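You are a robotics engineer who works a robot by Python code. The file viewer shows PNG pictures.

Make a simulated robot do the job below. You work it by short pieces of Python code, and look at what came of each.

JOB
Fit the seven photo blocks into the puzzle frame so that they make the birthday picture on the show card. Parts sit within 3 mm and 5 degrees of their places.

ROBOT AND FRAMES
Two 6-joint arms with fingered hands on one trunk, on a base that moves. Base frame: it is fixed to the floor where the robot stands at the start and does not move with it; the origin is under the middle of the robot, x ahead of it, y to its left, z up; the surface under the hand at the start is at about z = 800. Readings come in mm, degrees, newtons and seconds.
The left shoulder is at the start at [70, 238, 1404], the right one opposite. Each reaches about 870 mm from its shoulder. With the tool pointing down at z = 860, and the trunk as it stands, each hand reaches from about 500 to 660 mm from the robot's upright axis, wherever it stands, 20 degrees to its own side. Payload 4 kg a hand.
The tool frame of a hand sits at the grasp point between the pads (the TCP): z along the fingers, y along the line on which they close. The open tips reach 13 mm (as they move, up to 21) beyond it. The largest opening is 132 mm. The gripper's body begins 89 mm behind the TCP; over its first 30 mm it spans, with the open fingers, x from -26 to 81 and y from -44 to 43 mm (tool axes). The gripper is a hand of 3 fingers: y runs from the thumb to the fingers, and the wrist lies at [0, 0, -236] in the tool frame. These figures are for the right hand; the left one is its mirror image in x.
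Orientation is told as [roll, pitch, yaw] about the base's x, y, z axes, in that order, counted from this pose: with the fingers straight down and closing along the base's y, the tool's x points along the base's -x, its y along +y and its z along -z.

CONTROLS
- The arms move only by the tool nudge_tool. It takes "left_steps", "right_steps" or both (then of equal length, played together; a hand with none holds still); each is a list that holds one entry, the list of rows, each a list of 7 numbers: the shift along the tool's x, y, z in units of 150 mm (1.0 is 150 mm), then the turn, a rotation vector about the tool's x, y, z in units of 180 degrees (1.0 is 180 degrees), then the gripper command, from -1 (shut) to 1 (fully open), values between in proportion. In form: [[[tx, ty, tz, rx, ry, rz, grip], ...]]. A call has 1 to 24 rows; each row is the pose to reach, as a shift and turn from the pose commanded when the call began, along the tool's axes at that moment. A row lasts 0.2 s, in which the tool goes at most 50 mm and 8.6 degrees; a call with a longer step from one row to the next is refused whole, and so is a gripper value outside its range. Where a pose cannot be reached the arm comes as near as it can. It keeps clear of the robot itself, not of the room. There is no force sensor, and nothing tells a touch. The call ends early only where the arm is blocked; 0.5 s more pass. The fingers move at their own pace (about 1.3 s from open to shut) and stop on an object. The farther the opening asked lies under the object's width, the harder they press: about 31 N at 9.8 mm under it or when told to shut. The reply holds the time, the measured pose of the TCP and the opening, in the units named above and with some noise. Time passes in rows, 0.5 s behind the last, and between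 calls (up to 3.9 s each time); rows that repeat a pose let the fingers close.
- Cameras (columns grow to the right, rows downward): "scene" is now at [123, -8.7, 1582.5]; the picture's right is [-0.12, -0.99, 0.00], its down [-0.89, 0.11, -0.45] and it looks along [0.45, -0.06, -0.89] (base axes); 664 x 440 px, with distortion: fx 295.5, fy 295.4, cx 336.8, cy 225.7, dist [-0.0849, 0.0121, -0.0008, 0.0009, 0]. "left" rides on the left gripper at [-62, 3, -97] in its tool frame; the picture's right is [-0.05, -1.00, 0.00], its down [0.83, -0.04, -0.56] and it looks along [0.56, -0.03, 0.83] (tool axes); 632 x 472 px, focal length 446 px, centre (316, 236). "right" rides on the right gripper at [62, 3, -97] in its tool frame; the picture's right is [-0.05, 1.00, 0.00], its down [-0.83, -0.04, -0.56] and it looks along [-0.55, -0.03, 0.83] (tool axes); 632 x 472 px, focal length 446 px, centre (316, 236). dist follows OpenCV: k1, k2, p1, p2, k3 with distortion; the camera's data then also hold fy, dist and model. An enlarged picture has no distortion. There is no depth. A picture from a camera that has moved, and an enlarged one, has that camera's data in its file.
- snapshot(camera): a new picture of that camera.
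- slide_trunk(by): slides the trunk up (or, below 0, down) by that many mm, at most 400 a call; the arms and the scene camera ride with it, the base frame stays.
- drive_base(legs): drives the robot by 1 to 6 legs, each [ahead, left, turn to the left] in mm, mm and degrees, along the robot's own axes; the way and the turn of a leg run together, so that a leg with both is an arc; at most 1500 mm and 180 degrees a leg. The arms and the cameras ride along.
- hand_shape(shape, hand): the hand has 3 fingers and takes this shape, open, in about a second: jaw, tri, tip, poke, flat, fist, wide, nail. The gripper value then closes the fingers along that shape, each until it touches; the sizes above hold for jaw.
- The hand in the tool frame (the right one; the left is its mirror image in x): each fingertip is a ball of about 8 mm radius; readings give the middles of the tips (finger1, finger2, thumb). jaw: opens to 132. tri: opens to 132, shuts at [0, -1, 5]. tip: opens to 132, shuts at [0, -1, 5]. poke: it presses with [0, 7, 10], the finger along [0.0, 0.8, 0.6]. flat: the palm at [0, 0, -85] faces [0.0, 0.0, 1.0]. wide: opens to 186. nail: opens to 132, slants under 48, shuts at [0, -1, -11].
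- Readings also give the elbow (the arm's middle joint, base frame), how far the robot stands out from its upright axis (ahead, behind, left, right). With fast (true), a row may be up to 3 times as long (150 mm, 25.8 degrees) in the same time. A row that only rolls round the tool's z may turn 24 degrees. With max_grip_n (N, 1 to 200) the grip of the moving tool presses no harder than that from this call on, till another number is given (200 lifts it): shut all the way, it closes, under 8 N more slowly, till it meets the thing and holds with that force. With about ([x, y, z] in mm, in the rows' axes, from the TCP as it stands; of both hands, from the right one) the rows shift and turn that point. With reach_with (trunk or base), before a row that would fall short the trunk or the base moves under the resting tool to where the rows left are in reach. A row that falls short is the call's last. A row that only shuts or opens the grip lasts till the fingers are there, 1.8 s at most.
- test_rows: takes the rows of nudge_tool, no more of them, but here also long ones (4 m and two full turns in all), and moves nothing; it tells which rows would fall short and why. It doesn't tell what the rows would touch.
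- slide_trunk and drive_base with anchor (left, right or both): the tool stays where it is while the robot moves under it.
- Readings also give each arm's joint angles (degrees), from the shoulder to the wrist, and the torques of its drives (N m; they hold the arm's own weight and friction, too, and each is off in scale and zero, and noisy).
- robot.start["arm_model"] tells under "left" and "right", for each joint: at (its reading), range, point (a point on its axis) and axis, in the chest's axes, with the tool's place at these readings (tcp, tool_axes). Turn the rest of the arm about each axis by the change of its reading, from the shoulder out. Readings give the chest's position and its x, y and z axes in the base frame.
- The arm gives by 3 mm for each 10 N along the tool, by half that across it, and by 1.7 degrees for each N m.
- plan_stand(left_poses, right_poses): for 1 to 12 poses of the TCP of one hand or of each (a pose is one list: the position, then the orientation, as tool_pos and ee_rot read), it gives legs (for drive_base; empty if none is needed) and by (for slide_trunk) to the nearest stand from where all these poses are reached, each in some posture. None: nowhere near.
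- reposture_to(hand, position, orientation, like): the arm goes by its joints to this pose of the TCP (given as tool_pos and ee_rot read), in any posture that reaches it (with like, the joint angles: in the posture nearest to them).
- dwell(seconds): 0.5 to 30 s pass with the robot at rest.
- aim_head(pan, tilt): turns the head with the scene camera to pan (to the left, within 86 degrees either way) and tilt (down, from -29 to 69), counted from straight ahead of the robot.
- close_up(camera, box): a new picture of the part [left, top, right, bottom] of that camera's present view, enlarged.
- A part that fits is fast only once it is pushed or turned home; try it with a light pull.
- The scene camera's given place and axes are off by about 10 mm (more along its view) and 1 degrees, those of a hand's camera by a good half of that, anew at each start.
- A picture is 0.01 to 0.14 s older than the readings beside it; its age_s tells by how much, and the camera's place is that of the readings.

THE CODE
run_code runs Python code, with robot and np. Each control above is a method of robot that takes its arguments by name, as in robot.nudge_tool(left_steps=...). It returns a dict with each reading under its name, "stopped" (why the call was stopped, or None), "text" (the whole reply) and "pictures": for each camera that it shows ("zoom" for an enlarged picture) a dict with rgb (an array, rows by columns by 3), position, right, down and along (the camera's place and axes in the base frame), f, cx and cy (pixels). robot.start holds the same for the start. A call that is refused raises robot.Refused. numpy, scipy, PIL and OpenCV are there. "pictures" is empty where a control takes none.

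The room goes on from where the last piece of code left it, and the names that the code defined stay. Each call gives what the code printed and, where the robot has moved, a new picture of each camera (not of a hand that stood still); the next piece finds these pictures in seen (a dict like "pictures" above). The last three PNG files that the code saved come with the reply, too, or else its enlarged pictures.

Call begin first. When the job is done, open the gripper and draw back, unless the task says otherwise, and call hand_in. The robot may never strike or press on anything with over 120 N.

Request:
begin()

```text
The code runs in /workdir/runs/start0.
t: 0.0
left_tool_pos: [411.1, 360.4, 1061.4]
left_ee_rot: [-0.1, -0.1, 0.0]
left_grip_width: 131.9
left_shape: jaw
left_fingertips: [[-11.8, 73.7, 4.9], [12.7, 74.4, 4.3], [-0.3, -75.5, 3.9]]
left_joint angles: [-42.6, 140.6, 0.0, 118.7, -69.7, 29.8, -52.2]
left_joint torques: [11.31, 6.69, 1.55, -1.11, -0.17, 0.11, 0.22]
left_elbow: [258.0, 441.1, 1565.3]
right_tool_pos: [373.6, -356.4, 1062.1]
right_ee_rot: [0.0, 0.1, 0.1]
right_grip_width: 132.2
right_shape: jaw
right_fingertips: [[12.0, 73.7, 5.1], [-12.4, 74.0, 5.2], [-0.3, -74.6, 3.6]]
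right_joint angles: [-38.2, 131.2, 0.0, 126.2, -85.1, 36.3, 138.6]
right_joint torques: [8.73, 5.57, -0.02, 0.28, 0.18, 0.18, -0.12]
right_elbow: [220.3, -477.8, 1551.2]
trunk travel left (down, up): [-850.0, 90.0]
robot x, y, heading: [-1.1, -1.4, 0.1]
stands out: [499.0, 235.0, 517.0, 559.0]
chest position: [3.4, -0.5, 1404.7]
chest axes: [[1.0, 0.0, -0.0024], [0.0, 1.0, 0.0001], [0.0024, -0.0001, 1.0]]
head pan, tilt: [-7.1, 63.2]
at 0 s; pictures: scene, right, left
```

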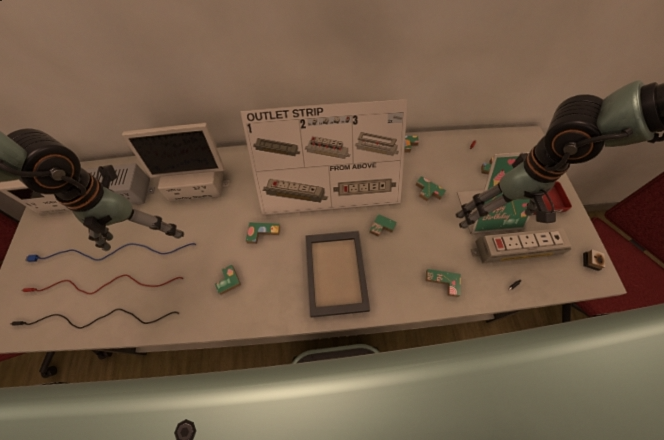

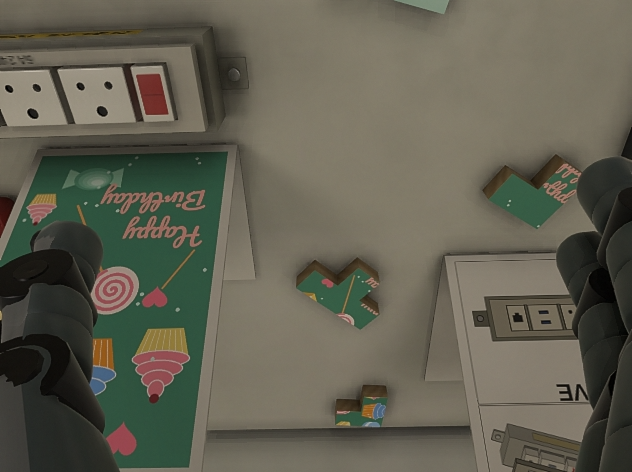

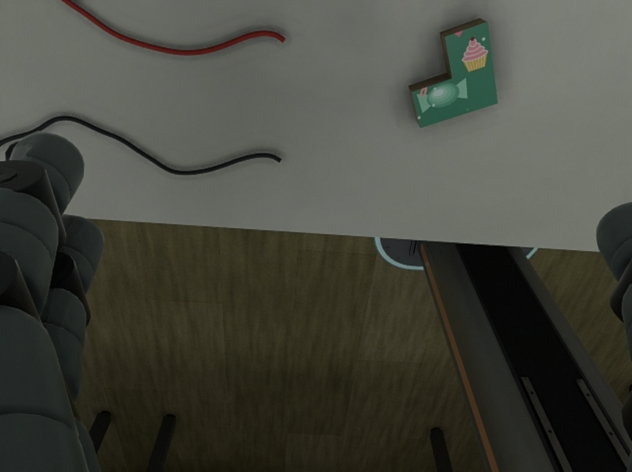

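```python
import cv2, json
from PIL import Image
print(robot.start.keys())
print(robot.start['arm_model'])
for k,v in robot.start['pictures'].items():
    print(k,{a:(b if a!='rgb' else b.shape) for a,b in v.items()})
r=robot.close_up(camera='scene',box=[200,190,420,336])
Image.fromarray(r['pictures']['zoom']['rgb']).save('z1.png')
print({a:(b if a!='rgb' else b.shape) for a,b in r['pictures']['zoom'].items()})
r=robot.close_up(camera='scene',box=[380,110,600,256])
Image.fromarray(r['pictures']['zoom']['rgb']).save('z2.png')
r=robot.close_up(camera='scene',box=[400,200,620,346])
Image.fromarray(r['pictures']['zoom']['rgb']).save('z3.png')
```

```text
dict_keys(['stopped', 'text', 't', 'left_tool_pos', 'left_ee_rot', 'left_grip_width', 'left_shape', 'left_fingertips', 'left_joint angles', 'left_joint torques', 'left_elbow', 'right_tool_pos', 'right_ee_rot', 'right_grip_width', 'right_shape', 'right_fingertips', 'right_joint angles', 'right_joint torques', 'right_elbow', 'trunk travel left (down, up)', 'robot x, y, heading', 'stands out', 'chest position', 'chest axes', 'head pan, tilt', 'pictures', 'arm_model'])
{'left': {'at': [-42.58, 140.58, 0.0, 118.73, -69.73, 29.84, -52.19], 'range': [[-66.0, 170.0], [-23.0, 147.0], [0.0, 0.0], [2.0, 144.0], [-164.0, 164.0], [-115.0, 115.0], [-172.0, 172.0]], 'point': [[66.7, 168.0, 0.6], [66.7, 237.8, 0.6], [116.8, 298.8, 55.4], [255.9, 441.3, 163.1], [320.2, 427.1, 81.0], [405.2, 361.7, -104.8], [405.4, 361.7, -159.8]], 'axis': [[0.0, -1.0, 0.0001], [0.7379, 0.0, -0.6749], [0.0, 0.0, 0.0], [-0.4285, 0.7725, -0.4686], [-0.3965, 0.3053, 0.8658], [0.6132, 0.7899, 0.0023], [-0.0039, 0.0001, 1.0]], 'slides': [False, False, False, False, False, False, False], 'tcp': [406.1, 361.6, -341.1], 'tool_axes': [[-1.0, 0.0002, -0.0039], [0.0002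, 1.0, -0.0001], [0.0039, -0.0001, -1.0]]}, 'right': {'at': [-38.24, 131.16, 0.0, 126.22, -85.1, 36.34, 138.56], 'range': [[-66.0, 170.0], [-23.0, 147.0], [0.0, 0.0], [2.0, 144.0], [-164.0, 164.0], [-115.0, 115.0], [-172.0, 172.0]], 'point': [[66.7, -167.8, 0.6], [66.7, -237.6, 0.6], [105.7, -310.0, 50.4], [220.4, -478.9, 148.2], [284.0, -452.2, 68.6], [368.7, -356.8, -103.8], [368.9, -356.7, -158.8]], 'axis': [[0.0, -1.0, 0.0001], [-0.7869, 0.0, 0.6171], [0.0, 0.0, 0.0], [0.4646, 0.6582, 0.5924], [0.3948, 0.4448, -0.8039], [-0.75, 0.6615, -0.0024], [0.0036, 0.0005, -1.0]], 'slides': [False, False, False, False, False, False, False], 'tcp': [369.5, -356.6, -340.2], 'tool_axes': [[-1.0, -0.0004, -0.0036], [-0.0004, 1.0, 0.0005], [0.0036, 0.0005, -1.0]]}}
scene {'position': array([ 123. ,   -8.7, 1582.5]), 'right': array([-1.237e-01, -9.923e-01,  2.000e-04]), 'down': array([-0.8864,  0.1104, -0.4495]), 'along': array([ 0.446 , -0.0558, -0.8933]), 'f': 295.5, 'cx': 336.8, 'cy': 225.7, 'fy': 295.4, 'dist': array([-0.0849,  0.0121, -0.0008,  0.0009,  0.    ]), 'model': 'radial', 'age_s': 0.086, 'rgb': (440, 664, 3)}
right {'position': array([ 313.3, -355.8, 1158.8]), 'right': array([ 5.200e-02,  9.987e-01, -3.000e-04]), 'down': array([ 0.8314, -0.0432,  0.554 ]), 'along': array([ 0.5533, -0.0291, -0.8325]), 'f': 446.4, 'cx': 316.0, 'cy': 236.0, 'age_s': 0.081, 'rgb': (472, 632, 3)}
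left {'position': array([ 472.7,  364.3, 1158.7]), 'right': array([ 5.380e-02, -9.986e-01, -8.000e-04]), 'down': array([-0.8305, -0.0451,  0.5553]), 'along': array([-0.5544, -0.0292, -0.8317]), 'f': 446.4, 'cx': 316.0, 'cy': 236.0, 'age_s': 0.089, 'rgb': (472, 632, 3)}
{'position': array([ 123. ,   -8.7, 1582.5]), 'right': array([-1.237e-01, -9.923e-01,  2.000e-04]), 'down': array([-0.8864,  0.1104, -0.4495]), 'along': array([ 0.446 , -0.0558, -0.8933]), 'f': 865.7, 'cx': 414.9, 'cy': 106.4, 'age_s': 0.086, 'rgb': (441, 664, 3)}
at 0 s; pictures: z1.png, z2.png, z3.png
```

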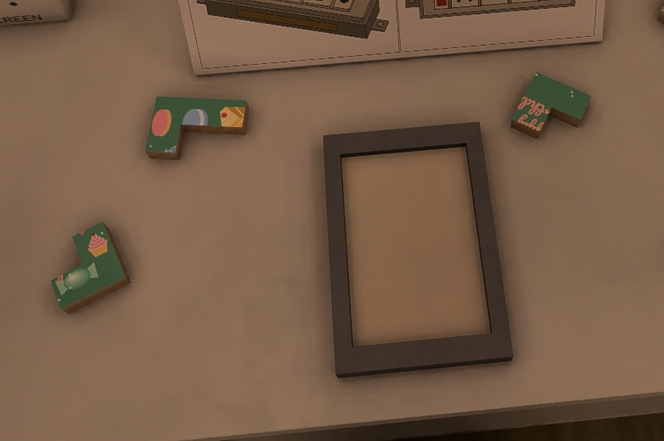

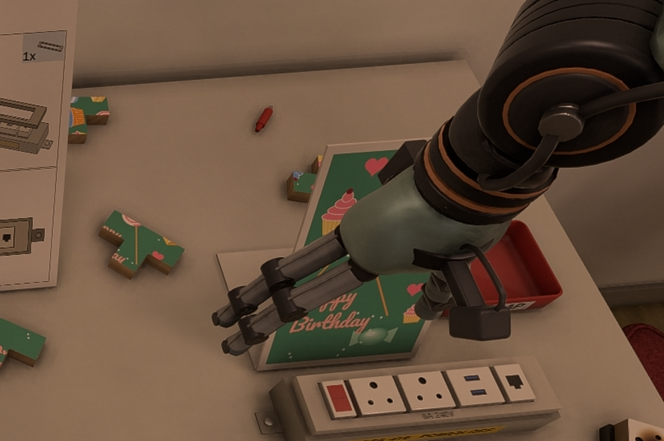

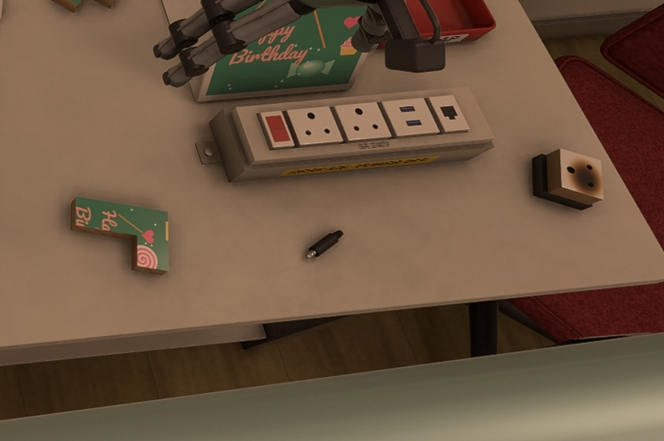

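```python
from scipy.spatial.transform import Rotation as Rot
R0=np.diag([-1.,1,-1])
def rpy2R(rpy): return Rot.from_euler('xyz',rpy,degrees=True).as_matrix()@R0
def R2rpy(R): return Rot.from_matrix(R@R0.T).as_euler('xyz',degrees=True)
def ray(c,u,v):
    if 'dist' in c:
        K=np.array([[c['f'],0,c['cx']],[0,c.get('fy',c['f']),c['cy']],[0,0,1]])
        x,y=cv2.undistortPoints(np.array([[[u,v]]],float),K,np.array(c['dist']))[0,0]
    else:
        x=(u-c['cx'])/c['f']; y=(v-c['cy'])/c['f']
    return np.array(c['along'])+x*np.array(c['right'])+y*np.array(c['down'])
def bp(c,u,v,z):
    d=ray(c,u,v); p=np.array(c['position']); return p+d*(z-p[2])/d[2]
def proj(c,P):
    P=np.atleast_2d(P)-np.array(c['position'])
    Z=P@np.array(c['along']); x=P@np.array(c['right'])/Z; y=P@np.array(c['down'])/Z
    if 'dist' in c:
        k1,k2,p1,p2,k3=c['dist']; r2=x*x+y*y; s=1+k1*r2+k2*r2**2+k3*r2**3
        x,y=x*s+2*p1*x*y+p2*(r2+2*x*x), y*s+p1*(r2+2*y*y)+2*p2*x*y
    return np.stack([c['cx']+c['f']*x,c['cy']+c.get('fy',c['f'])*y],1)
def ortho(c,x0,x1,y0,y1,z,s=4):
    # top-down picture: up = +x, left = +y ; s px per mm
    H=int((x1-x0)*s); W=int((y1-y0)*s)
    yy,xx=np.meshgrid(y1-(np.arange(W)+.5)/s, x1-(np.arange(H)+.5)/s)
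    P=np.stack([xx.ravel(),yy.ravel(),np.full(xx.size,z)],1)
    uv=proj(c,P).astype(np.float32)
    return cv2.remap(c['rgb'],uv[:,0].reshape(H,W),uv[:,1].reshape(H,W),cv2.INTER_CUBIC)
def save(im,n): Image.fromarray(im).save(n)
np.set_printoptions(precision=2,suppress=True,linewidth=150)
S0=robot.start['pictures']['scene']
for n,(u,v) in dict(A=(229,279),B=(262,229),C=(384,223),D=(445,279),E=(430,187),F=(410,141),G=(487,167),f1=(306,236),f2=(359,231),f3=(370,309),f4=(310,315),card1=(262,214),card2=(401,203),cardtop1=(241,112),cardtop2=(406,100),show1=(473,232),show2=(524,228)).items():
    print(n,bp(S0,u,v,810))
save(ortho(S0,250,900,-800,700,800,1),'o.png')
```

```text
A [383.72 254.25 810.  ]
B [524.97 161.71 810.  ]
C [ 500.32 -196.    810.  ]
D [ 311.3  -328.51  810.  ]
E [ 608.22 -366.42  810.  ]
F [ 803.39 -349.19  810.  ]
G [ 664.34 -581.76  810.  ]
f1 [486.68  35.17 810.  ]
f2 [ 483.63 -118.74  810.  ]
f3 [ 259.13 -112.13  810.  ]
f4 [263.05  42.88 810.  ]
card1 [575.47 161.21 810.  ]
card2 [ 561.5  -261.27  810.  ]
cardtop1 [1023.66  239.05  810.  ]
cardtop2 [1008.78 -385.12  810.  ]
show1 [ 438.32 -452.33  810.  ]
show2 [ 430.95 -615.51  810.  ]
at 0 s; pictures: o.png
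```

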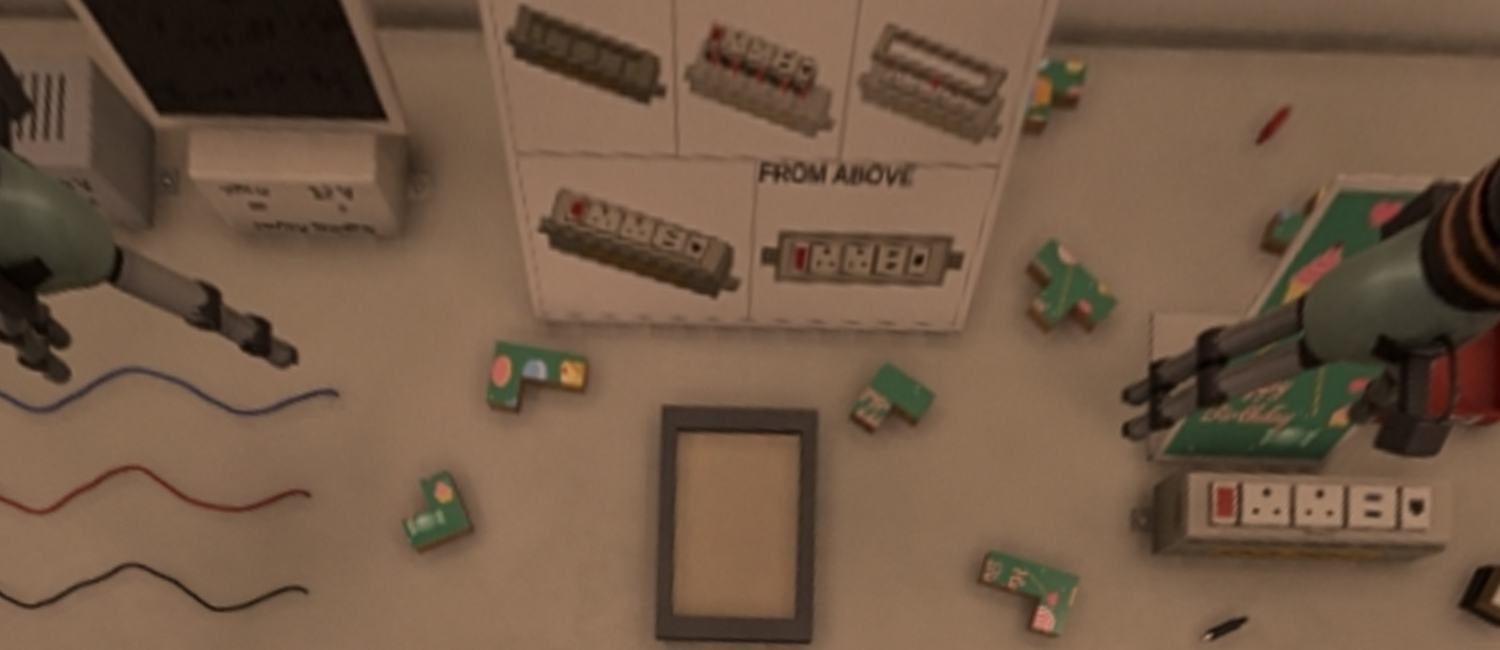

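```python
Rr=robot.start['pictures']['right']
def tri(obs):
    A=np.zeros((3,3));b=np.zeros(3)
    for c,u,v in obs:
        d=ray(c,u,v); d/=np.linalg.norm(d); M=np.eye(3)-np.outer(d,d); A+=M; b+=M@np.array(c['position'])
    P=np.linalg.solve(A,b)
    return P,[ (proj(c,P)[0]-[u,v]).round(1).tolist() for c,u,v in obs]
def rayplane(c,u,v,c2,a,b):
    n=np.cross(ray(c2,*a),ray(c2,*b)); d=ray(c,u,v); p=np.array(c['position'])
    return p+d*(n@(np.array(c2['position'])-p))/(n@d)
print('show top left',rayplane(S0,488.3,158,Rr,(237,146),(197,472)))
print('show bot left',rayplane(S0,465,232,Rr,(237,146),(197,472)), bp(Rr,237,146,800),bp(Rr,40,149,800), bp(Rr,255,279,800))
print('outlet top right',rayplane(S0,406,100,Rr,(444,256),(476,472)), bp(Rr,444,256,800), bp(Rr,426,380,800))
print('wall', bp(Rr,300,430,800))
for n,(u,v) in dict(C=(530,195),E=(340,295),F=(362,412)).items(): print(n,bp(Rr,u,v,815))
ST={}
def upd(r):
    global ST
    ST=r
    if r.get('stopped'): print('STOPPED:',r['stopped'])
    return r
ps=[]
for i in range(4):
    r=upd(robot.dwell(seconds=0.5)); ps.append(r['right_tool_pos']+r['right_ee_rot']+r['left_tool_pos']+r['left_ee_rot'] if isinstance(r['right_tool_pos'],list) else np.concatenate([r['right_tool_pos'],r['right_ee_rot'],r['left_tool_pos'],r['left_ee_rot']]))
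print(np.array(ps)); print(r['text'])
```

```text
show top left [ 531.19 -426.81 1036.83]
show bot left [ 438.21 -424.03  817.71] [ 456.37 -430.72  800.  ] [ 450.33 -599.31  800.  ] [ 601.72 -433.97  800.  ]
outlet top right [ 704.87 -255.97 1075.05] [ 582.24 -242.39  800.  ] [ 771.12 -244.37  800.  ]
wall [ 866.76 -406.53  800.  ]
C [ 508.59 -179.28  815.  ]
E [ 614.85 -347.25  815.  ]
F [ 809.57 -324.01  815.  ]
[[ 374.4 -356.1 1062.4    0.     0.1    0.1  412.   361.8 1060.2   -0.1    0.     0. ]
 [ 374.2 -356.  1062.5    0.     0.1    0.1  411.9  361.8 1060.2   -0.1    0.     0. ]
 [ 374.1 -356.  1062.5    0.     0.1    0.1  411.   361.8 1060.6   -0.1    0.     0. ]
 [ 374.2 -356.1 1062.5    0.     0.1    0.1  411.1  361.7 1060.6   -0.1    0.     0. ]]
t: 2.0
left_tool_pos: [411.1, 361.7, 1060.6]
left_ee_rot: [-0.1, 0.0, 0.0]
left_grip_width: 131.9
left_shape: jaw
left_fingertips: [[-11.8, 73.7, 4.9], [12.7, 74.4, 4.3], [-0.3, -75.5, 3.9]]
left_joint angles: [-42.6, 140.6, 0.0, 118.7, -69.5, 29.9, -52.4]
left_joint torques: [11.25, 6.97, 1.53, -1.12, -0.17, 0.1, 0.23]
left_elbow: [262.2, 438.9, 1566.2]
right_tool_pos: [374.2, -356.1, 1062.5]
right_ee_rot: [0.0, 0.1, 0.1]
right_grip_width: 132.2
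right_shape: jaw
right_fingertips: [[12.0, 73.7, 5.1], [-12.4, 74.0, 5.2], [-0.3, -74.6, 3.6]]
right_joint angles: [-38.4, 131.5, 0.0, 126.1, -84.7, 36.1, 138.4]
right_joint torques: [8.57, 5.86, -0.05, 0.14, 0.16, 0.17, -0.09]
right_elbow: [227.8, -475.3, 1550.6]
trunk travel left (down, up): [-850.0, 90.0]
robot x, y, heading: [-1.1, -1.4, 0.1]
stands out: [499.0, 235.0, 517.0, 558.0]
chest position: [3.5, -0.5, 1404.7]
chest axes: [[1.0, 0.0, -0.0024], [0.0, 1.0, 0.0001], [0.0024, -0.0001, 1.0]]
head pan, tilt: [-7.1, 63.2]
at 2 s; pictures: scene
```

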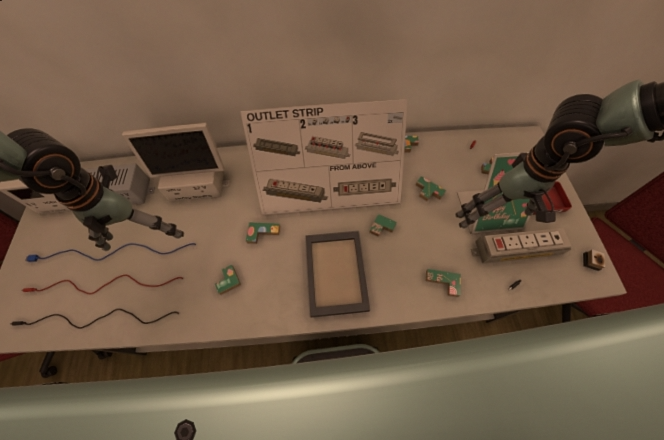

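```python
GR={'left':1.0,'right':1.0}
def pose(h,r=None):
    r=r or ST
    return np.array(r[h+'_tool_pos'],float), rpy2R(r[h+'_ee_rot'])
def w2g(w): return float(np.clip(w/66.-1,-1,1))
def mkrows(h,p,R,g=None,step=40,rstep=7.5,hold=0,frm=None):
    p0,Rc=frm if frm is not None else pose(h)
    d=Rc.T@(np.array(p,float)-p0); rv=Rot.from_matrix(Rc.T@R).as_rotvec(degrees=True)
    roll_only=np.linalg.norm(rv[:2])<0.01
    n=int(max(1,np.ceil(np.linalg.norm(d)/step),np.ceil(np.linalg.norm(rv)/rstep)))
    g=GR[h] if g is None else g
    rows=[list(map(float,d*(i+1)/n/150))+list(map(float,rv*(i+1)/n/180))+[float(g)] for i in range(n)]
    return rows+[rows[-1]]*hold
def test(h,p,rpy):
    R=rpy2R(rpy) if np.shape(rpy)==(3,) else rpy
    rows=mkrows(h,p,R,step=40)
    if len(rows)>24: rows=[rows[int(round(i))] for i in np.linspace(0,len(rows)-1,24)]
    r=robot.test_rows(**{h+'_steps':[rows]}); print(r['text']); return r
def move(h,p,rpy=None,g=None,step=40,rstep=7.5,hold=0,verbose=True,**kw):
    R=pose(h)[1] if rpy is None else (rpy2R(rpy) if np.shape(rpy)==(3,) else rpy)
    if g is not None: GR[h]=g
    while True:
        rows=mkrows(h,p,R,step=step,rstep=rstep,hold=hold)
        last=len(rows)<=24
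        r=upd(robot.nudge_tool(**{h+'_steps':[rows[:24]]},**kw))
        if last or r['stopped']: break
    pm,Rm=pose(h)
    if verbose: print(h,'at',pm,r[h+'_ee_rot'],'err',pm-np.array(p),round(np.degrees(Rot.from_matrix(Rm.T@R).magnitude()),2),'w',r[h+'_grip_width'],'J',r[h+'_joint angles'])
    return r
def snap(cam):
    r=robot.snapshot(camera=cam); return r['pictures'][cam]
def zoom(cam,box):
    return robot.close_up(camera=cam,box=list(map(float,box)))['pictures']['zoom']
test('right',[360,-515,1080],[0,-15,0])
```

```text
right hand would fall short: row 2, 3, 4, 5 (row 2: the arm can't take that pose from this posture; short by 25.0 mm and 2.0 degrees; the last pose is in reach with the trunk moved by -400.0 mm; with reach_with the robot looks for a place from which the rows are in reach)
right fingertips at the last pose, as now bent (base frame): [[349.0, -442.0, 1072.0], [372.0, -442.0, 1078.0], [360.0, -591.0, 1076.0]]
at 2 s; pictures: scene
```

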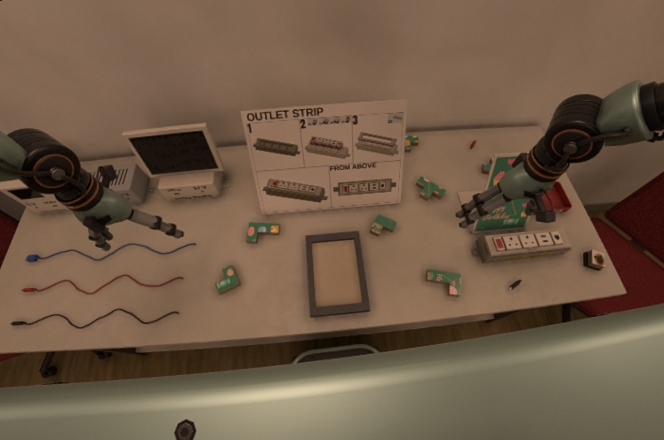

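```python
from scipy.optimize import least_squares
AM=robot.start['arm_model']
def fk(h,q,pts=False):
    m=AM[h]; T=np.eye(4); P=[]
    for i in range(7):
        a=np.array(m['axis'][i],float); p=np.array(m['point'][i],float)
        P.append(T[:3,:3]@p+T[:3,3])
        if np.linalg.norm(a)<.5: continue
        a/=np.linalg.norm(a); th=np.radians(q[i]-m['at'][i])
        K=np.array([[0,-a[2],a[1]],[a[2],0,-a[0]],[-a[1],a[0],0]]); Ri=np.eye(3)+np.sin(th)*K+(1-np.cos(th))*K@K
        Ti=np.eye(4); Ti[:3,:3]=Ri; Ti[:3,3]=p-Ri@p; T=T@Ti
    p=T[:3,:3]@np.array(m['tcp'])+T[:3,3]; R=T[:3,:3]@np.array(m['tool_axes']).T
    return (p,R,np.array(P)) if pts else (p,R)
def chest(r=None):
    r=r or ST
    return np.array(r['chest position'],float), np.array(r['chest axes'],float).T
IDX=[0,1,3,4,5,6]
def ik(h,p,R,q0=None,ch=None,margin=1):
    cp,cR=ch if ch is not None else chest()
    if np.shape(R)==(3,): R=rpy2R(R)
    pl=cR.T@(np.array(p,float)-cp); Rl=cR.T@R
    rg=np.array(AM[h]['range'])[IDX]
    q0=np.array(ST[h+'_joint angles'] if q0 is None else q0,float)
    def full(x):
        q=np.zeros(7); q[IDX]=x; return q
    def f(x):
        a,b=fk(h,full(x)); return np.concatenate([a-pl,200*Rot.from_matrix(b.T@Rl).as_rotvec()])
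    s=least_squares(f,np.clip(q0[IDX],rg[:,0]+margin+.01,rg[:,1]-margin-.01),bounds=(rg[:,0]+margin,rg[:,1]-margin),max_nfev=60)
    q=full(s.x); P=fk(h,q,True)[2]
    return q,np.linalg.norm(s.fun),cR@P[3]+cp
def allik(h,p,R,ch=None,n=25):
    rg=np.array(AM[h]['range']); out=[]; rs=np.random.RandomState(0)
    for i in range(n):
        q,e,el=ik(h,p,R,rg[:,0]+rs.rand(7)*(rg[:,1]-rg[:,0]),ch)
        if e<0.5 and not any(np.abs(q-o[0]).max()<3 for o in out): out.append((q,el))
    return out
for h in ['left','right']:
    p,R=fk(h,ST[h+'_joint angles']); cp,cR=chest(); print(cR@p+cp,R2rpy(cR@R))
for p in [[360,-515,1080],[375,-35,830],[375,-35,950],[500,-190,815],[610,-350,815],[311,-328,815],[810,-324,815]]:
    print(p)
    for q,el in allik('right',p,[0,0,0],n=15): print('   ',q.round(0),el.round(0))
```

```text
[ 408.43  361.07 1062.62] [-0.03  0.03 -0.02]
[ 372.42 -356.82 1063.37] [0.05 0.03 0.  ]
[360, -515, 1080]
[375, -35, 830]
[375, -35, 950]
[500, -190, 815]
    [ 16.  -6.   0.  69.  -6. -85. -88.] [ 189. -205. 1108.]
[610, -350, 815]
[311, -328, 815]
    [ -19.   19.    0.  104. -162.   85.   95.] [  -0. -344. 1109.]
    [-19.  19.   0. 104.  18. -85. -85.] [   0. -344. 1109.]
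[810, -324, 815]
at 2 s; pictures: none, as the robot has not moved
```

```python
L0=robot.start['pictures']['left']
z=zoom('scene',[150,290,664,440]); save(z['rgb'],'z1.png')
z=zoom('left',[316,200,632,472]); save(z['rgb'],'z2.png')
z=zoom('scene',[0,260,270,440]); save(z['rgb'],'z3.png')
for zz in [100,200,300,400]:
    print(zz,bp(S0,335,347,zz),bp(S0,295,362,zz),bp(S0,380,352,zz),bp(L0,376,240,zz),bp(L0,410,268,zz))
print(tri([(S0,297,356),(L0,385,259)]))
print('edge',bp(L0,100,218,800),bp(L0,590,250,800),bp(S0,30,352,800),bp(S0,626,294,800))
print('leg',bp(S0,566,305,0),bp(S0,566,320,0),bp(S0,566,320,300))
```

```text
100 [228.76 -13.45 100.  ] [184.67 178.87 100.  ] [ 179.6  -220.02  100.  ] [-237.44  154.53  100.  ] [-332.76   39.88  100.  ]
200 [221.63 -13.13 200.  ] [180.51 166.22 200.  ] [ 175.78 -205.77  200.  ] [-170.36  174.35  200.  ] [-256.68   70.53  200.  ]
300 [214.49 -12.81 300.  ] [176.35 153.57 300.  ] [ 171.97 -191.51  300.  ] [-103.29  194.16  300.  ] [-180.6   101.17  300.  ]
400 [207.36 -12.49 400.  ] [172.19 140.92 400.  ] [ 168.15 -177.26  400.  ] [-36.21 213.97 400.  ] [-104.52  131.81  400.  ]
(array([144.66, 176.15, 659.55]), [[-25.2, 14.9], [57.4, -20.2]])
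edge [242.89 555.82 800.  ] [231.7   80.98 800.  ] [238.91 804.27 800.  ] [ 192.72 -852.44  800.  ]
leg [  265.15 -1308.93     0.  ] [  187.93 -1272.52     0.  ] [  175.62 -1032.93   300.  ]
at 2 s; pictures: z1.png, z2.png, z3.png
```

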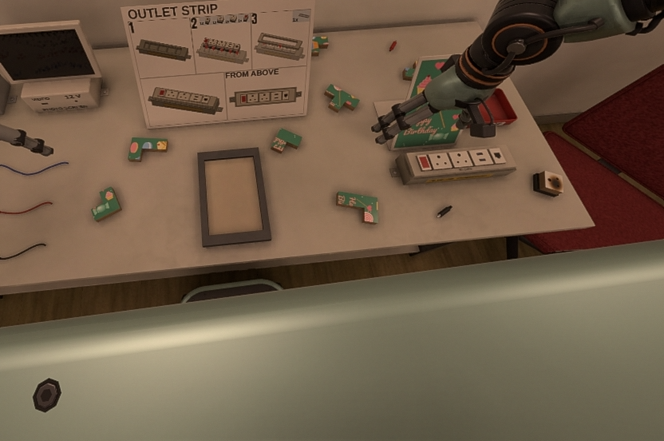

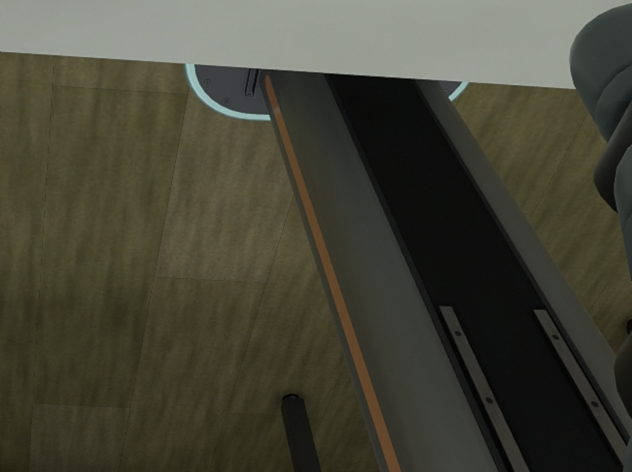

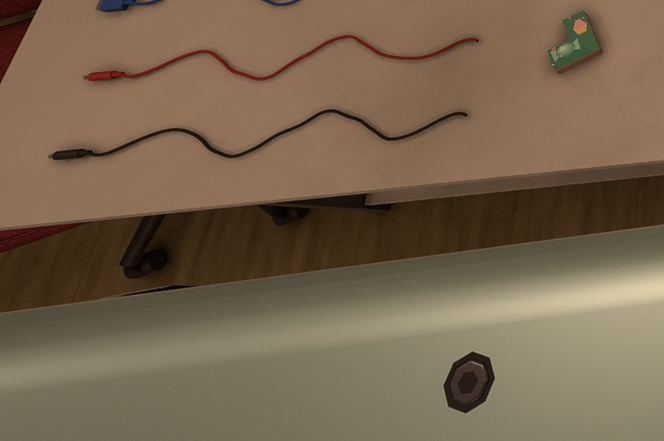

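```python
print([bp(L0,*p,0) for p in [(455,398),(168,417),(104,413),(436,430)]])
ch0=(np.array([0,0,0.]),np.eye(3))
def reachmap(dz,seeds):
    print('TCP z - chest z',dz)
    print('      '+' '.join('%9d'%y for y in range(0,-551,-75)))
    for x in range(750,199,-50):
        row=[]
        for y in range(0,-551,-75):
            s=''
            for nm,q0 in seeds:
                q,e,el=ik('right',[x,y,dz],[0,0,0],q0,ch0)
                if e<.5: s+='%s%d/%d '%(nm,q[1],el[2]-dz)
            row.append('%9s'%s.strip())
        print('%4d  '%x+' '.join(row))
seeds=[('D',[0,10,0,80,0,-85,-88]),('U',[-38,131,0,126,-85,36,138])]
import time;t=time.time()
for dz in [-680,-590,-450,-340]: reachmap(dz,seeds)
print(time.time()-t)
```

```text
[array([-1069.42,  -290.95,     0.  ]), array([-1264.5 ,   906.29,     0.  ]), array([-1251.2 ,  1174.19,     0.  ]), array([-1294.74,  -258.11,     0.  ])]
TCP z - chest z -680
              0       -75      -150      -225      -300      -375      -450      -525
 750                                                                                 
 700                                                                                 
 650                                                                                 
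 600                                                                                 
 550                                                                                 
 500                        D-8/413   D-1/403    D6/408   D12/434                    
 450             D-16/396   D-9/380   D-1/374    D6/377   D14/389 D20/414 U20/414          
 400             D-18/381  D-10/367   D-1/361    D7/364 D16/376 U16/376 D23/394 U23/394 D28/421 U28/421
 350             D-21/380  D-12/365   D-1/358    D8/362 D18/374 U18/374 D26/392 U26/392 D31/411 U31/411
 300                       D-13/371   D-1/363    D9/367 D20/382 U20/382 D29/400 U29/400 D35/416 U35/416
 250                       D-14/384   D-2/375   D10/380 D22/396 U22/396 D31/416 U31/416 D38/431 U38/431
 200                       D-15/402   D-2/392   D11/397 D24/415 U24/415 D34/436 U34/437 D40/451 U40/451
TCP z - chest z -590
              0       -75      -150      -225      -300      -375      -450      -525
 750                                                                                 
 700                                                                                 
 650                                                                                 
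 600                                                                                 
 550             D-16/352   D-9/330   D-1/322    D6/326   D13/343   D19/387          
 500             D-18/315  D-10/299   D-1/292    D7/296   D16/309   D23/331 D28/372 U28/371
 450             D-21/301  D-12/284   D-1/276    D8/280   D18/294 D26/315 U26/315 D32/340 U32/340
 400                       D-14/279   D-2/269   D10/274   D21/292 D30/315 U30/315 D37/338 U37/338
 350                       D-16/283   D-2/270   D12/277 D25/300 U25/300 D35/329 U35/329 D42/353 U42/353
 300                       D-19/296   D-2/279   D13/288 D29/318 U29/318 D40/354 U41/354 D48/381 U48/381
 250                       D-21/317   D-3/295   D15/306 D33/344 U33/345 D46/389 U46/389 D55/420 U55/420
 200                                  D-3/319   D17/332 D37/378 U37/378 D52/430 U52/430 D62/464 U62/464
TCP z - chest z -450
              0       -75      -150      -225      -300      -375      -450      -525
 750                                                                                 
 700                                                                                 
 650                        D-8/286   D-1/273    D6/279   D12/317                    
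 600             D-17/240   D-9/220   D-1/213    D7/217   D15/232   D21/261          
 550             D-21/203  D-11/186   D-1/178    D8/182   D18/197   D26/220   D31/252
 500                       D-14/164   D-2/155   D10/160   D21/178   D31/203   D37/230
 450                       D-17/154   D-2/139   D12/146   D26/172   D38/206   D45/235
 400                                            D16/142   D33/183 D47/232 U132/525 D56/269 U123/508
 350                                            D20/149 D43/215 U136/535 D61/297 U118/511 D74/359 U105/482
 300                                  D-5/137   D26/169 D57/283 U122/514                    
 250                                  D-6/155   D34/207                              
 200                                          D45/267 U45/268                              
TCP z - chest z -340
              0       -75      -150      -225      -300      -375      -450      -525
 750                                                                                 
 700                                                                                 
 650   D-21/297  D-16/203   D-9/179   D-1/170    D6/175   D14/193   D20/235          
 600             D-19/148                                 D17/141   D24/165   D30/206
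 550                                                                D29/133 D36/163 U143/423
 500                                                               U143/471 D44/151 U135/447
 450                                                              D47/137 U132/473 D55/173 U124/447
 400                                                     U135/493 D64/204 U115/436 D79/279 U100/378
 350                                                    D67/213 U112/431                    
 300                                           U136/501                              
 250                                                                                 
 200                                                                                 
45.572529315948486
at 2 s; pictures: none, as the robot has not moved
```

```python
r=upd(robot.slide_trunk(by=85))
L1=snap('left')
r=upd(robot.drive_base(legs=[[0,-150,0]]))
print(r['text'])
```

```text
t: 5.7
left_tool_pos: [411.8, 210.0, 1144.8]
left_ee_rot: [0.0, 0.2, -0.1]
left_grip_width: 131.9
left_shape: jaw
left_fingertips: [[-11.8, 73.7, 4.9], [12.7, 74.4, 4.3], [-0.3, -75.5, 3.9]]
left_joint angles: [-42.2, 140.5, 0.0, 118.8, -69.5, 30.2, -52.4]
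left_joint torques: [10.99, 6.95, 1.61, -1.47, -0.26, 0.11, 0.22]
left_elbow: [261.5, 291.9, 1652.2]
right_tool_pos: [373.7, -509.2, 1146.0]
right_ee_rot: [0.2, 0.1, -0.1]
right_grip_width: 132.2
right_shape: jaw
right_fingertips: [[12.0, 73.7, 5.1], [-12.4, 74.0, 5.2], [-0.3, -74.6, 3.6]]
right_joint angles: [-37.8, 131.0, 0.0, 126.3, -84.7, 36.7, 138.2]
right_joint torques: [9.03, 5.74, -0.08, 0.34, 0.19, 0.14, -0.14]
right_elbow: [218.8, -630.7, 1633.2]
trunk travel left (down, up): [-933.0, 7.0]
robot x, y, heading: [0.6, -148.4, -0.2]
stands out: [499.0, 235.0, 515.0, 562.0]
chest position: [3.1, -151.3, 1487.8]
chest axes: [[1.0, -0.0026, -0.0024], [0.0026, 1.0, 0.0017], [0.0024, -0.0017, 1.0]]
head pan, tilt: [-7.1, 63.2]
at 6 s; pictures: scene, right, left
```

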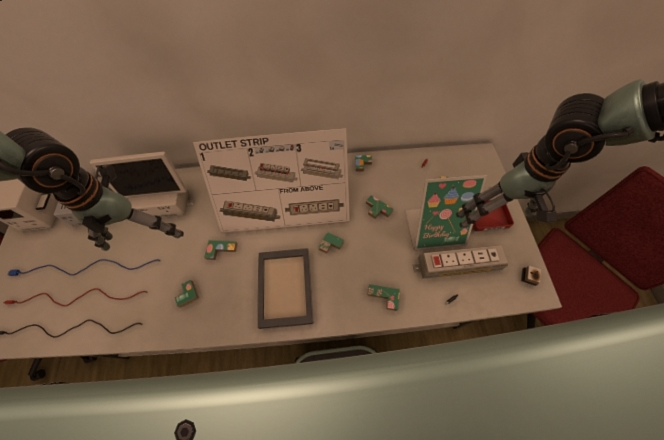

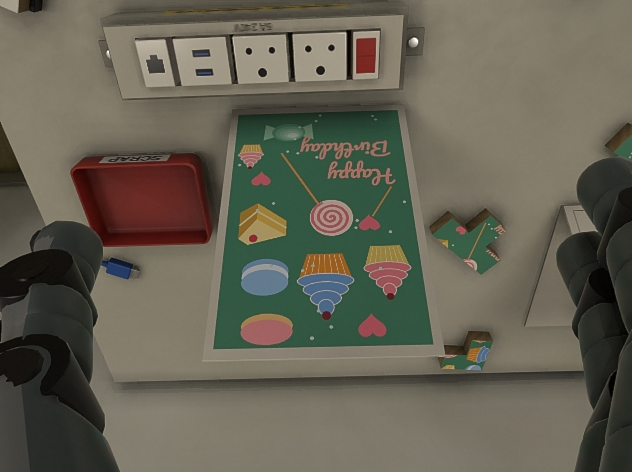

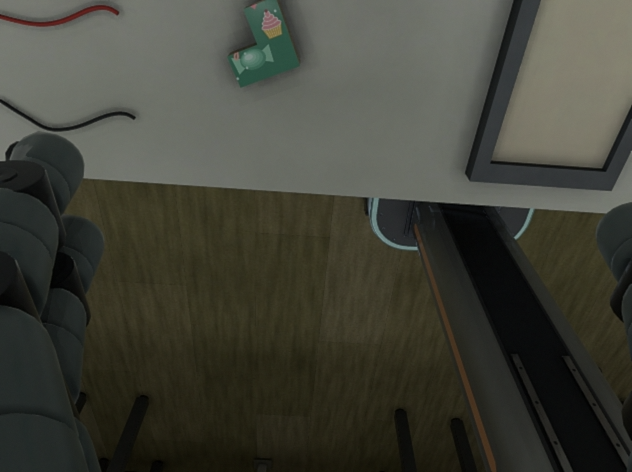

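```python
R1=seen['right']; S1=seen['scene']; L2=seen['left']
z=zoom('right',[130,90,530,390]); ZC=z
print(z['rgb'].shape,z['f'])
k=z['f']/R1['f']
cs=np.array([[432,344],[214,348],[238,114],[398,110]],float) # TL,TR,BR,BL of the picture
csz=(cs-[130,90])*k
H=cv2.getPerspectiveTransform(csz.astype(np.float32),np.array([[0,0],[600,0],[600,900],[0,900]],np.float32))
card=cv2.warpPerspective(z['rgb'],H,(600,900),flags=cv2.INTER_CUBIC)
CARD=card.copy()
for i in range(1,4): cv2.line(card,(150*i,0),(150*i,900),(255,255,255),1)
for i in range(1,6): cv2.line(card,(0,150*i),(600,150*i),(255,255,255),1)
save(card,'card.png')
def zoom_at(cam,c,P,half):
    uv=proj(c,P)[0]; H_,W_=c['rgb'].shape[:2]
    hx=half; hy=half*H_/W_
    u=np.clip(uv[0],hx,W_-hx); v=np.clip(uv[1],hy,H_-hy)
    return zoom(cam,[u-hx,v-hy,u+hx,v+hy])
tiles=[]
for n,P in dict(A=(384,254),B=(525,162),C=(500,-196),D=(311,-328),E=(608,-366),F=(803,-340)).items():
    z=zoom_at('scene',S1,[*P,815],56)
    tiles.append(ortho(z,P[0]-70,P[0]+70,P[1]-70,P[1]+70,815,3))
save(np.vstack([np.hstack(tiles[:3]),np.hstack(tiles[3:])]),'blocks.png')
```

```text
(472, 632, 3) 702.3
at 6 s; pictures: card.png, blocks.png
```

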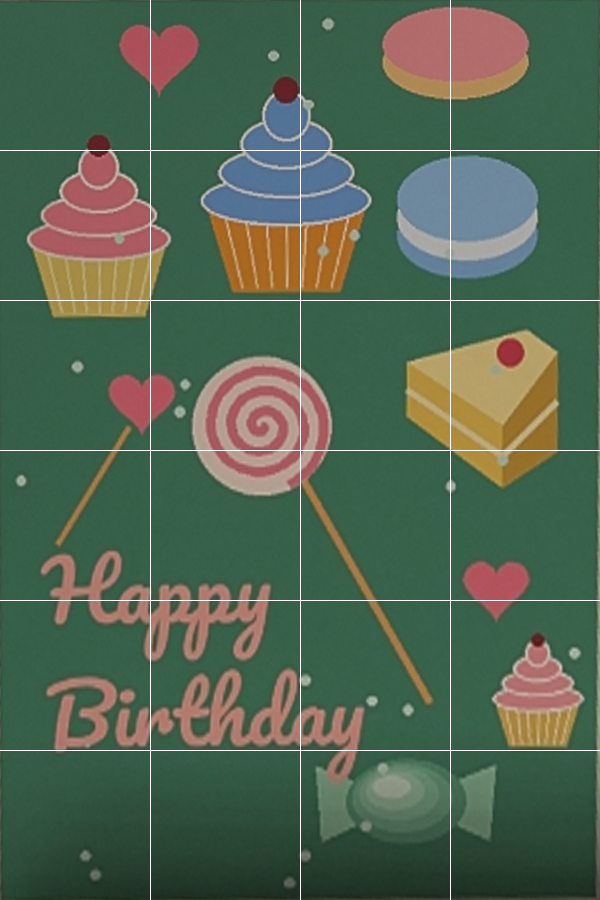

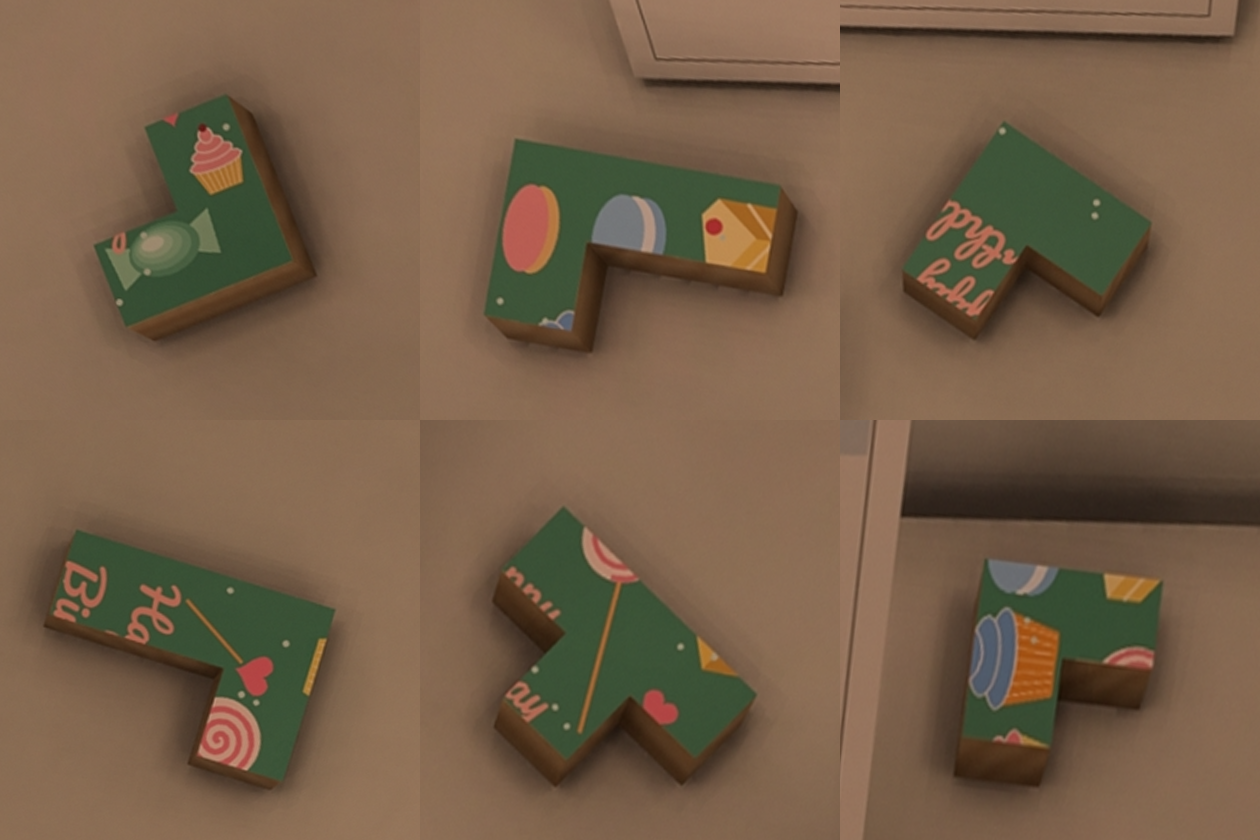

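```python
def base(): return np.array(ST['robot x, y, heading'],float)
def drive_to(x,y,hd=0,**kw):
    b=base(); th=np.radians(b[2]); d=np.array([x,y])-b[:2]
    legs=[]
    a=d@[np.cos(th),np.sin(th)]; l=d@[-np.sin(th),np.cos(th)]
    if np.hypot(a,l)>3: legs.append([float(a),float(l),0])
    if abs(hd-b[2])>1: legs.append([0,0,float(hd-b[2])])
    if legs: r=upd(robot.drive_base(legs=legs,**kw))
    print('base',base(),'stands',ST['stands out'],'R',ST['right_tool_pos'],'L',ST['left_tool_pos'])
drive_to(-200,190)
q,e,el=ik('right',[300,-60,1020],[0,0,0],[0,10,0,80,0,-85,-88]); print(q,e,el)
```

```text
base [-201.4  191.1   -0.3] stands [498.0, 235.0, 519.0, 558.0] R [169.4, -171.2, 1147.4] L [211.7, 547.8, 1144.8]
[  17.3     1.38    0.     90.23    1.43 -107.56  -90.33] 2.3289164865507397e-13 [  -9.65  -57.44 1189.8 ]
at 9 s; pictures: scene, right, left
```

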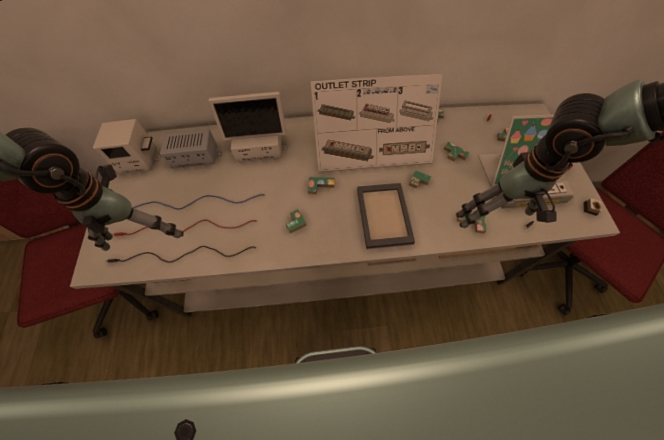

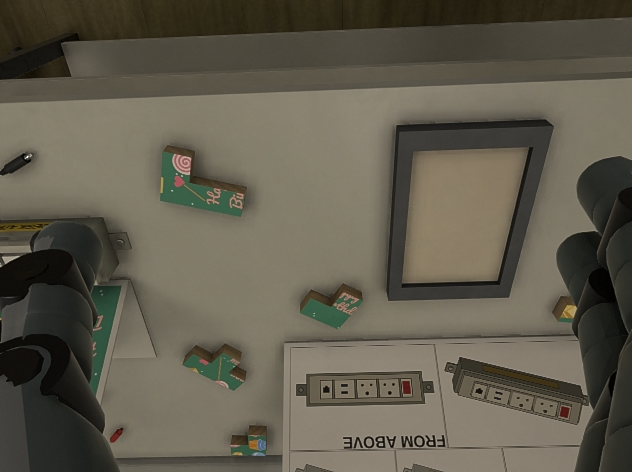

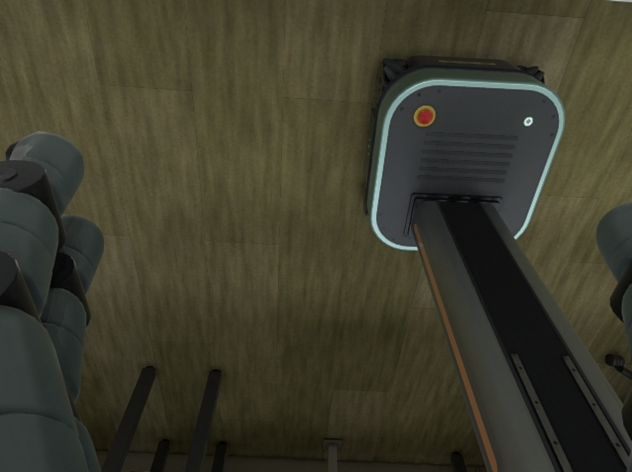

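```python
S2=seen['scene'];R2=seen['right'];L3=seen['left']
z1=zoom('scene',[420,220,640,366]); save(z1['rgb'],'z1.png')
z2=zoom('right',[0,0,240,180]); save(z2['rgb'],'z2.png')
print(tri([(S2,506,281),(R2,62,42)]))
for zz in [100,150,200,250]:
    print(zz,'colfront',bp(L3,414,196,zz)-[*base()[:2],0],bp(L3,502,198,zz)-[*base()[:2],0],'basefront',bp(L3,470,82,zz)-[*base()[:2],0],bp(L3,465,58,zz)-[*base()[:2],0],bp(L3,375,170,zz)-[*base()[:2],0],bp(L3,550,170,zz)-[*base()[:2],0],'shelf',bp(S2,350,297,zz))
r=upd(robot.reposture_to(hand='right',position=[300,-60,1020],orientation=[0,0,0],like=list(map(float,q))))
print(r['text'])
```

```text
(array([ 259.7 , -804.99,   92.74]), [[-3.7, -3.2], [-9.1, -9.3]])
100 colfront [-138.09   44.58  100.  ] [-133.09 -213.02  100.  ] basefront [190.21 -41.03 100.  ] [246.16 -15.3  100.  ] [-60.79 167.76 100.  ] [ -38.58 -322.77  100.  ] shelf [272.12  61.27 100.  ]
150 colfront [-111.29   58.36  150.  ] [-106.5  -187.96  150.  ] basefront [202.64 -23.5  150.  ] [256.15   1.11 150.  ] [-37.37 176.16 150.  ] [ -16.13 -292.91  150.  ] shelf [260.87  65.05 150.  ]
200 colfront [-84.48  72.15 200.  ] [ -79.92 -162.9   200.  ] basefront [215.08  -5.97 200.  ] [266.14  17.51 200.  ] [-13.95 184.55 200.  ] [   6.32 -263.04  200.  ] shelf [249.62  68.83 200.  ]
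250 colfront [-57.68  85.93 250.  ] [ -53.33 -137.84  250.  ] basefront [227.51  11.56 250.  ] [276.12  33.92 250.  ] [  9.47 192.94 250.  ] [  28.77 -233.18  250.  ] shelf [238.37  72.61 250.  ]
t: 15.9
left_tool_pos: [212.0, 547.6, 1146.2]
left_ee_rot: [0.0, 0.2, -0.4]
left_grip_width: 131.9
left_shape: jaw
left_fingertips: [[-11.8, 73.7, 4.9], [12.7, 74.4, 4.3], [-0.3, -75.5, 3.9]]
left_joint angles: [-42.3, 140.4, 0.0, 118.8, -69.6, 30.2, -52.4]
left_joint torques: [11.18, 7.01, 1.54, -1.05, -0.18, 0.08, 0.26]
left_elbow: [59.0, 631.0, 1650.0]
right_tool_pos: [300.2, -61.6, 1020.8]
right_ee_rot: [0.2, 0.0, 0.1]
right_grip_width: 132.2
right_shape: jaw
right_fingertips: [[12.0, 73.7, 5.1], [-12.4, 74.0, 5.2], [-0.3, -74.6, 3.6]]
right_joint angles: [16.8, 1.4, 0.0, 91.1, 1.6, -107.7, -90.3]
right_joint torques: [10.44, -0.43, -0.02, 6.65, 0.2, 0.08, -0.12]
right_elbow: [-14.6, -60.4, 1188.9]
trunk travel left (down, up): [-933.0, 7.0]
robot x, y, heading: [-201.4, 191.1, -0.3]
stands out: [541.0, 235.0, 519.0, 331.0]
chest position: [-199.0, 188.9, 1487.4]
chest axes: [[1.0, -0.0064, -0.0025], [0.0064, 1.0, -0.0006], [0.0025, 0.0006, 1.0]]
head pan, tilt: [-7.1, 63.2]
at 16 s; pictures: scene, right, z1.png, z2.png
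```

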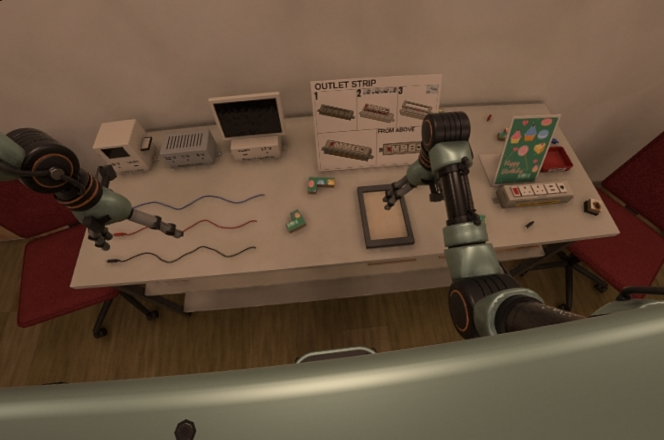

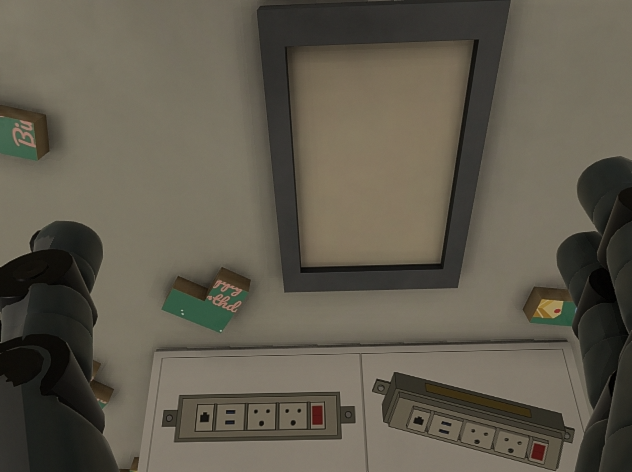

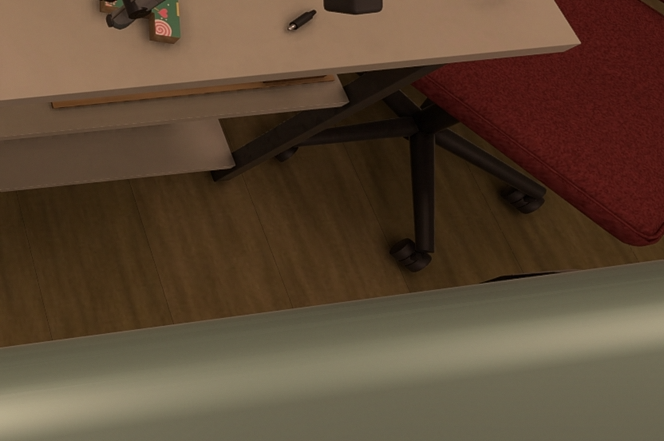

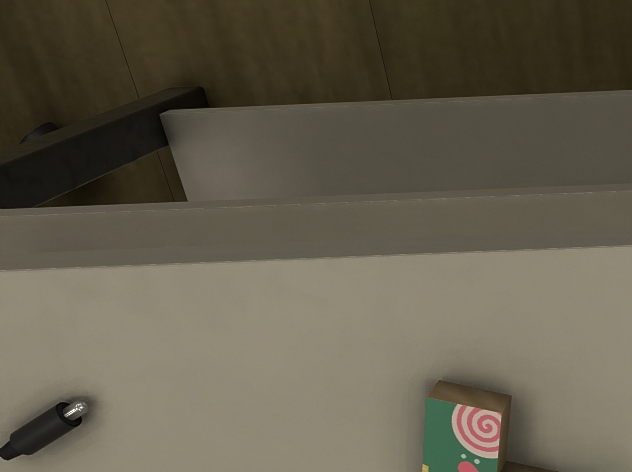

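```python
print(tri([(z1,232,166),(z2,160,111)]))
print(tri([(z1,348,104),(z2,1,209)]))
R3=seen['right']
for zz in [810,815,820]:
    print(zz,[bp(R3,*p,zz) for p in [(286,46),(479,39),(443,263),(299,266)]])
drive_to(-130,200)
for yaw in [-90,-60,0,60,120,180]:
    print(yaw,ik('right',[375,-38,930],[0,0,yaw]))
```

```text
(array([ 273.59, -825.29,   55.61]), [[-7.8, -5.4], [-17.3, -14.9]])
(array([ 140.54, -381.06,  965.07]), [[-29.5, -25.0], [-130.6, -129.4]])
810 [array([294.82, -79.2 , 810.  ]), array([297.23,  44.75, 810.  ]), array([477.2 ,  40.56, 810.  ]), array([473.65, -84.04, 810.  ])]
815 [array([293.9 , -78.85, 815.  ]), array([296.27,  43.09, 815.  ]), array([473.31,  38.97, 815.  ]), array([469.82, -83.6 , 815.  ])]
820 [array([292.98, -78.5 , 820.  ]), array([295.31,  41.43, 820.  ]), array([469.43,  37.38, 820.  ]), array([466.  , -83.17, 820.  ])]
base [-130.   198.7   -0.3] stands [545.0, 268.0, 520.0, 330.0] R [376.4, -52.9, 1019.2] L [289.0, 555.8, 1144.1]
-90 (array([ 15.66,  -0.91,   0.  ,  76.18,  -0.84, -91.61,  -0.25]), np.float64(1.5775044447490684e-13), array([  58.85,  -37.16, 1187.46]))
-60 (array([ 15.66,  -0.91,   0.  ,  76.17,  -0.84, -91.61, -30.25]), np.float64(4.1110306041090486e-13), array([  58.88,  -37.15, 1187.47]))
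0 (array([ 15.67,  -0.92,   0.  ,  76.16,  -0.84, -91.61, -90.25]), np.float64(2.89571875912727e-13), array([  58.92,  -37.12, 1187.48]))
60 (array([  15.66,   -0.93,    0.  ,   76.16,   -0.85,  -91.61, -150.25]), np.float64(6.270827414827662e-13), array([  58.9 ,  -37.09, 1187.48]))
120 (array([  51.58,  -10.64,    0.  ,    3.  ,  -27.35,  -69.26, -171.  ]), np.float64(114.78137563071388), array([ 209.92,   15.75, 1315.02]))
180 (array([ 15.65,  -0.92,   0.  ,  76.19,  -0.85, -91.61,  89.75]), np.float64(4.470389292499972e-13), array([  58.81,  -37.11, 1187.44]))
at 18 s; pictures: scene, right, left
```

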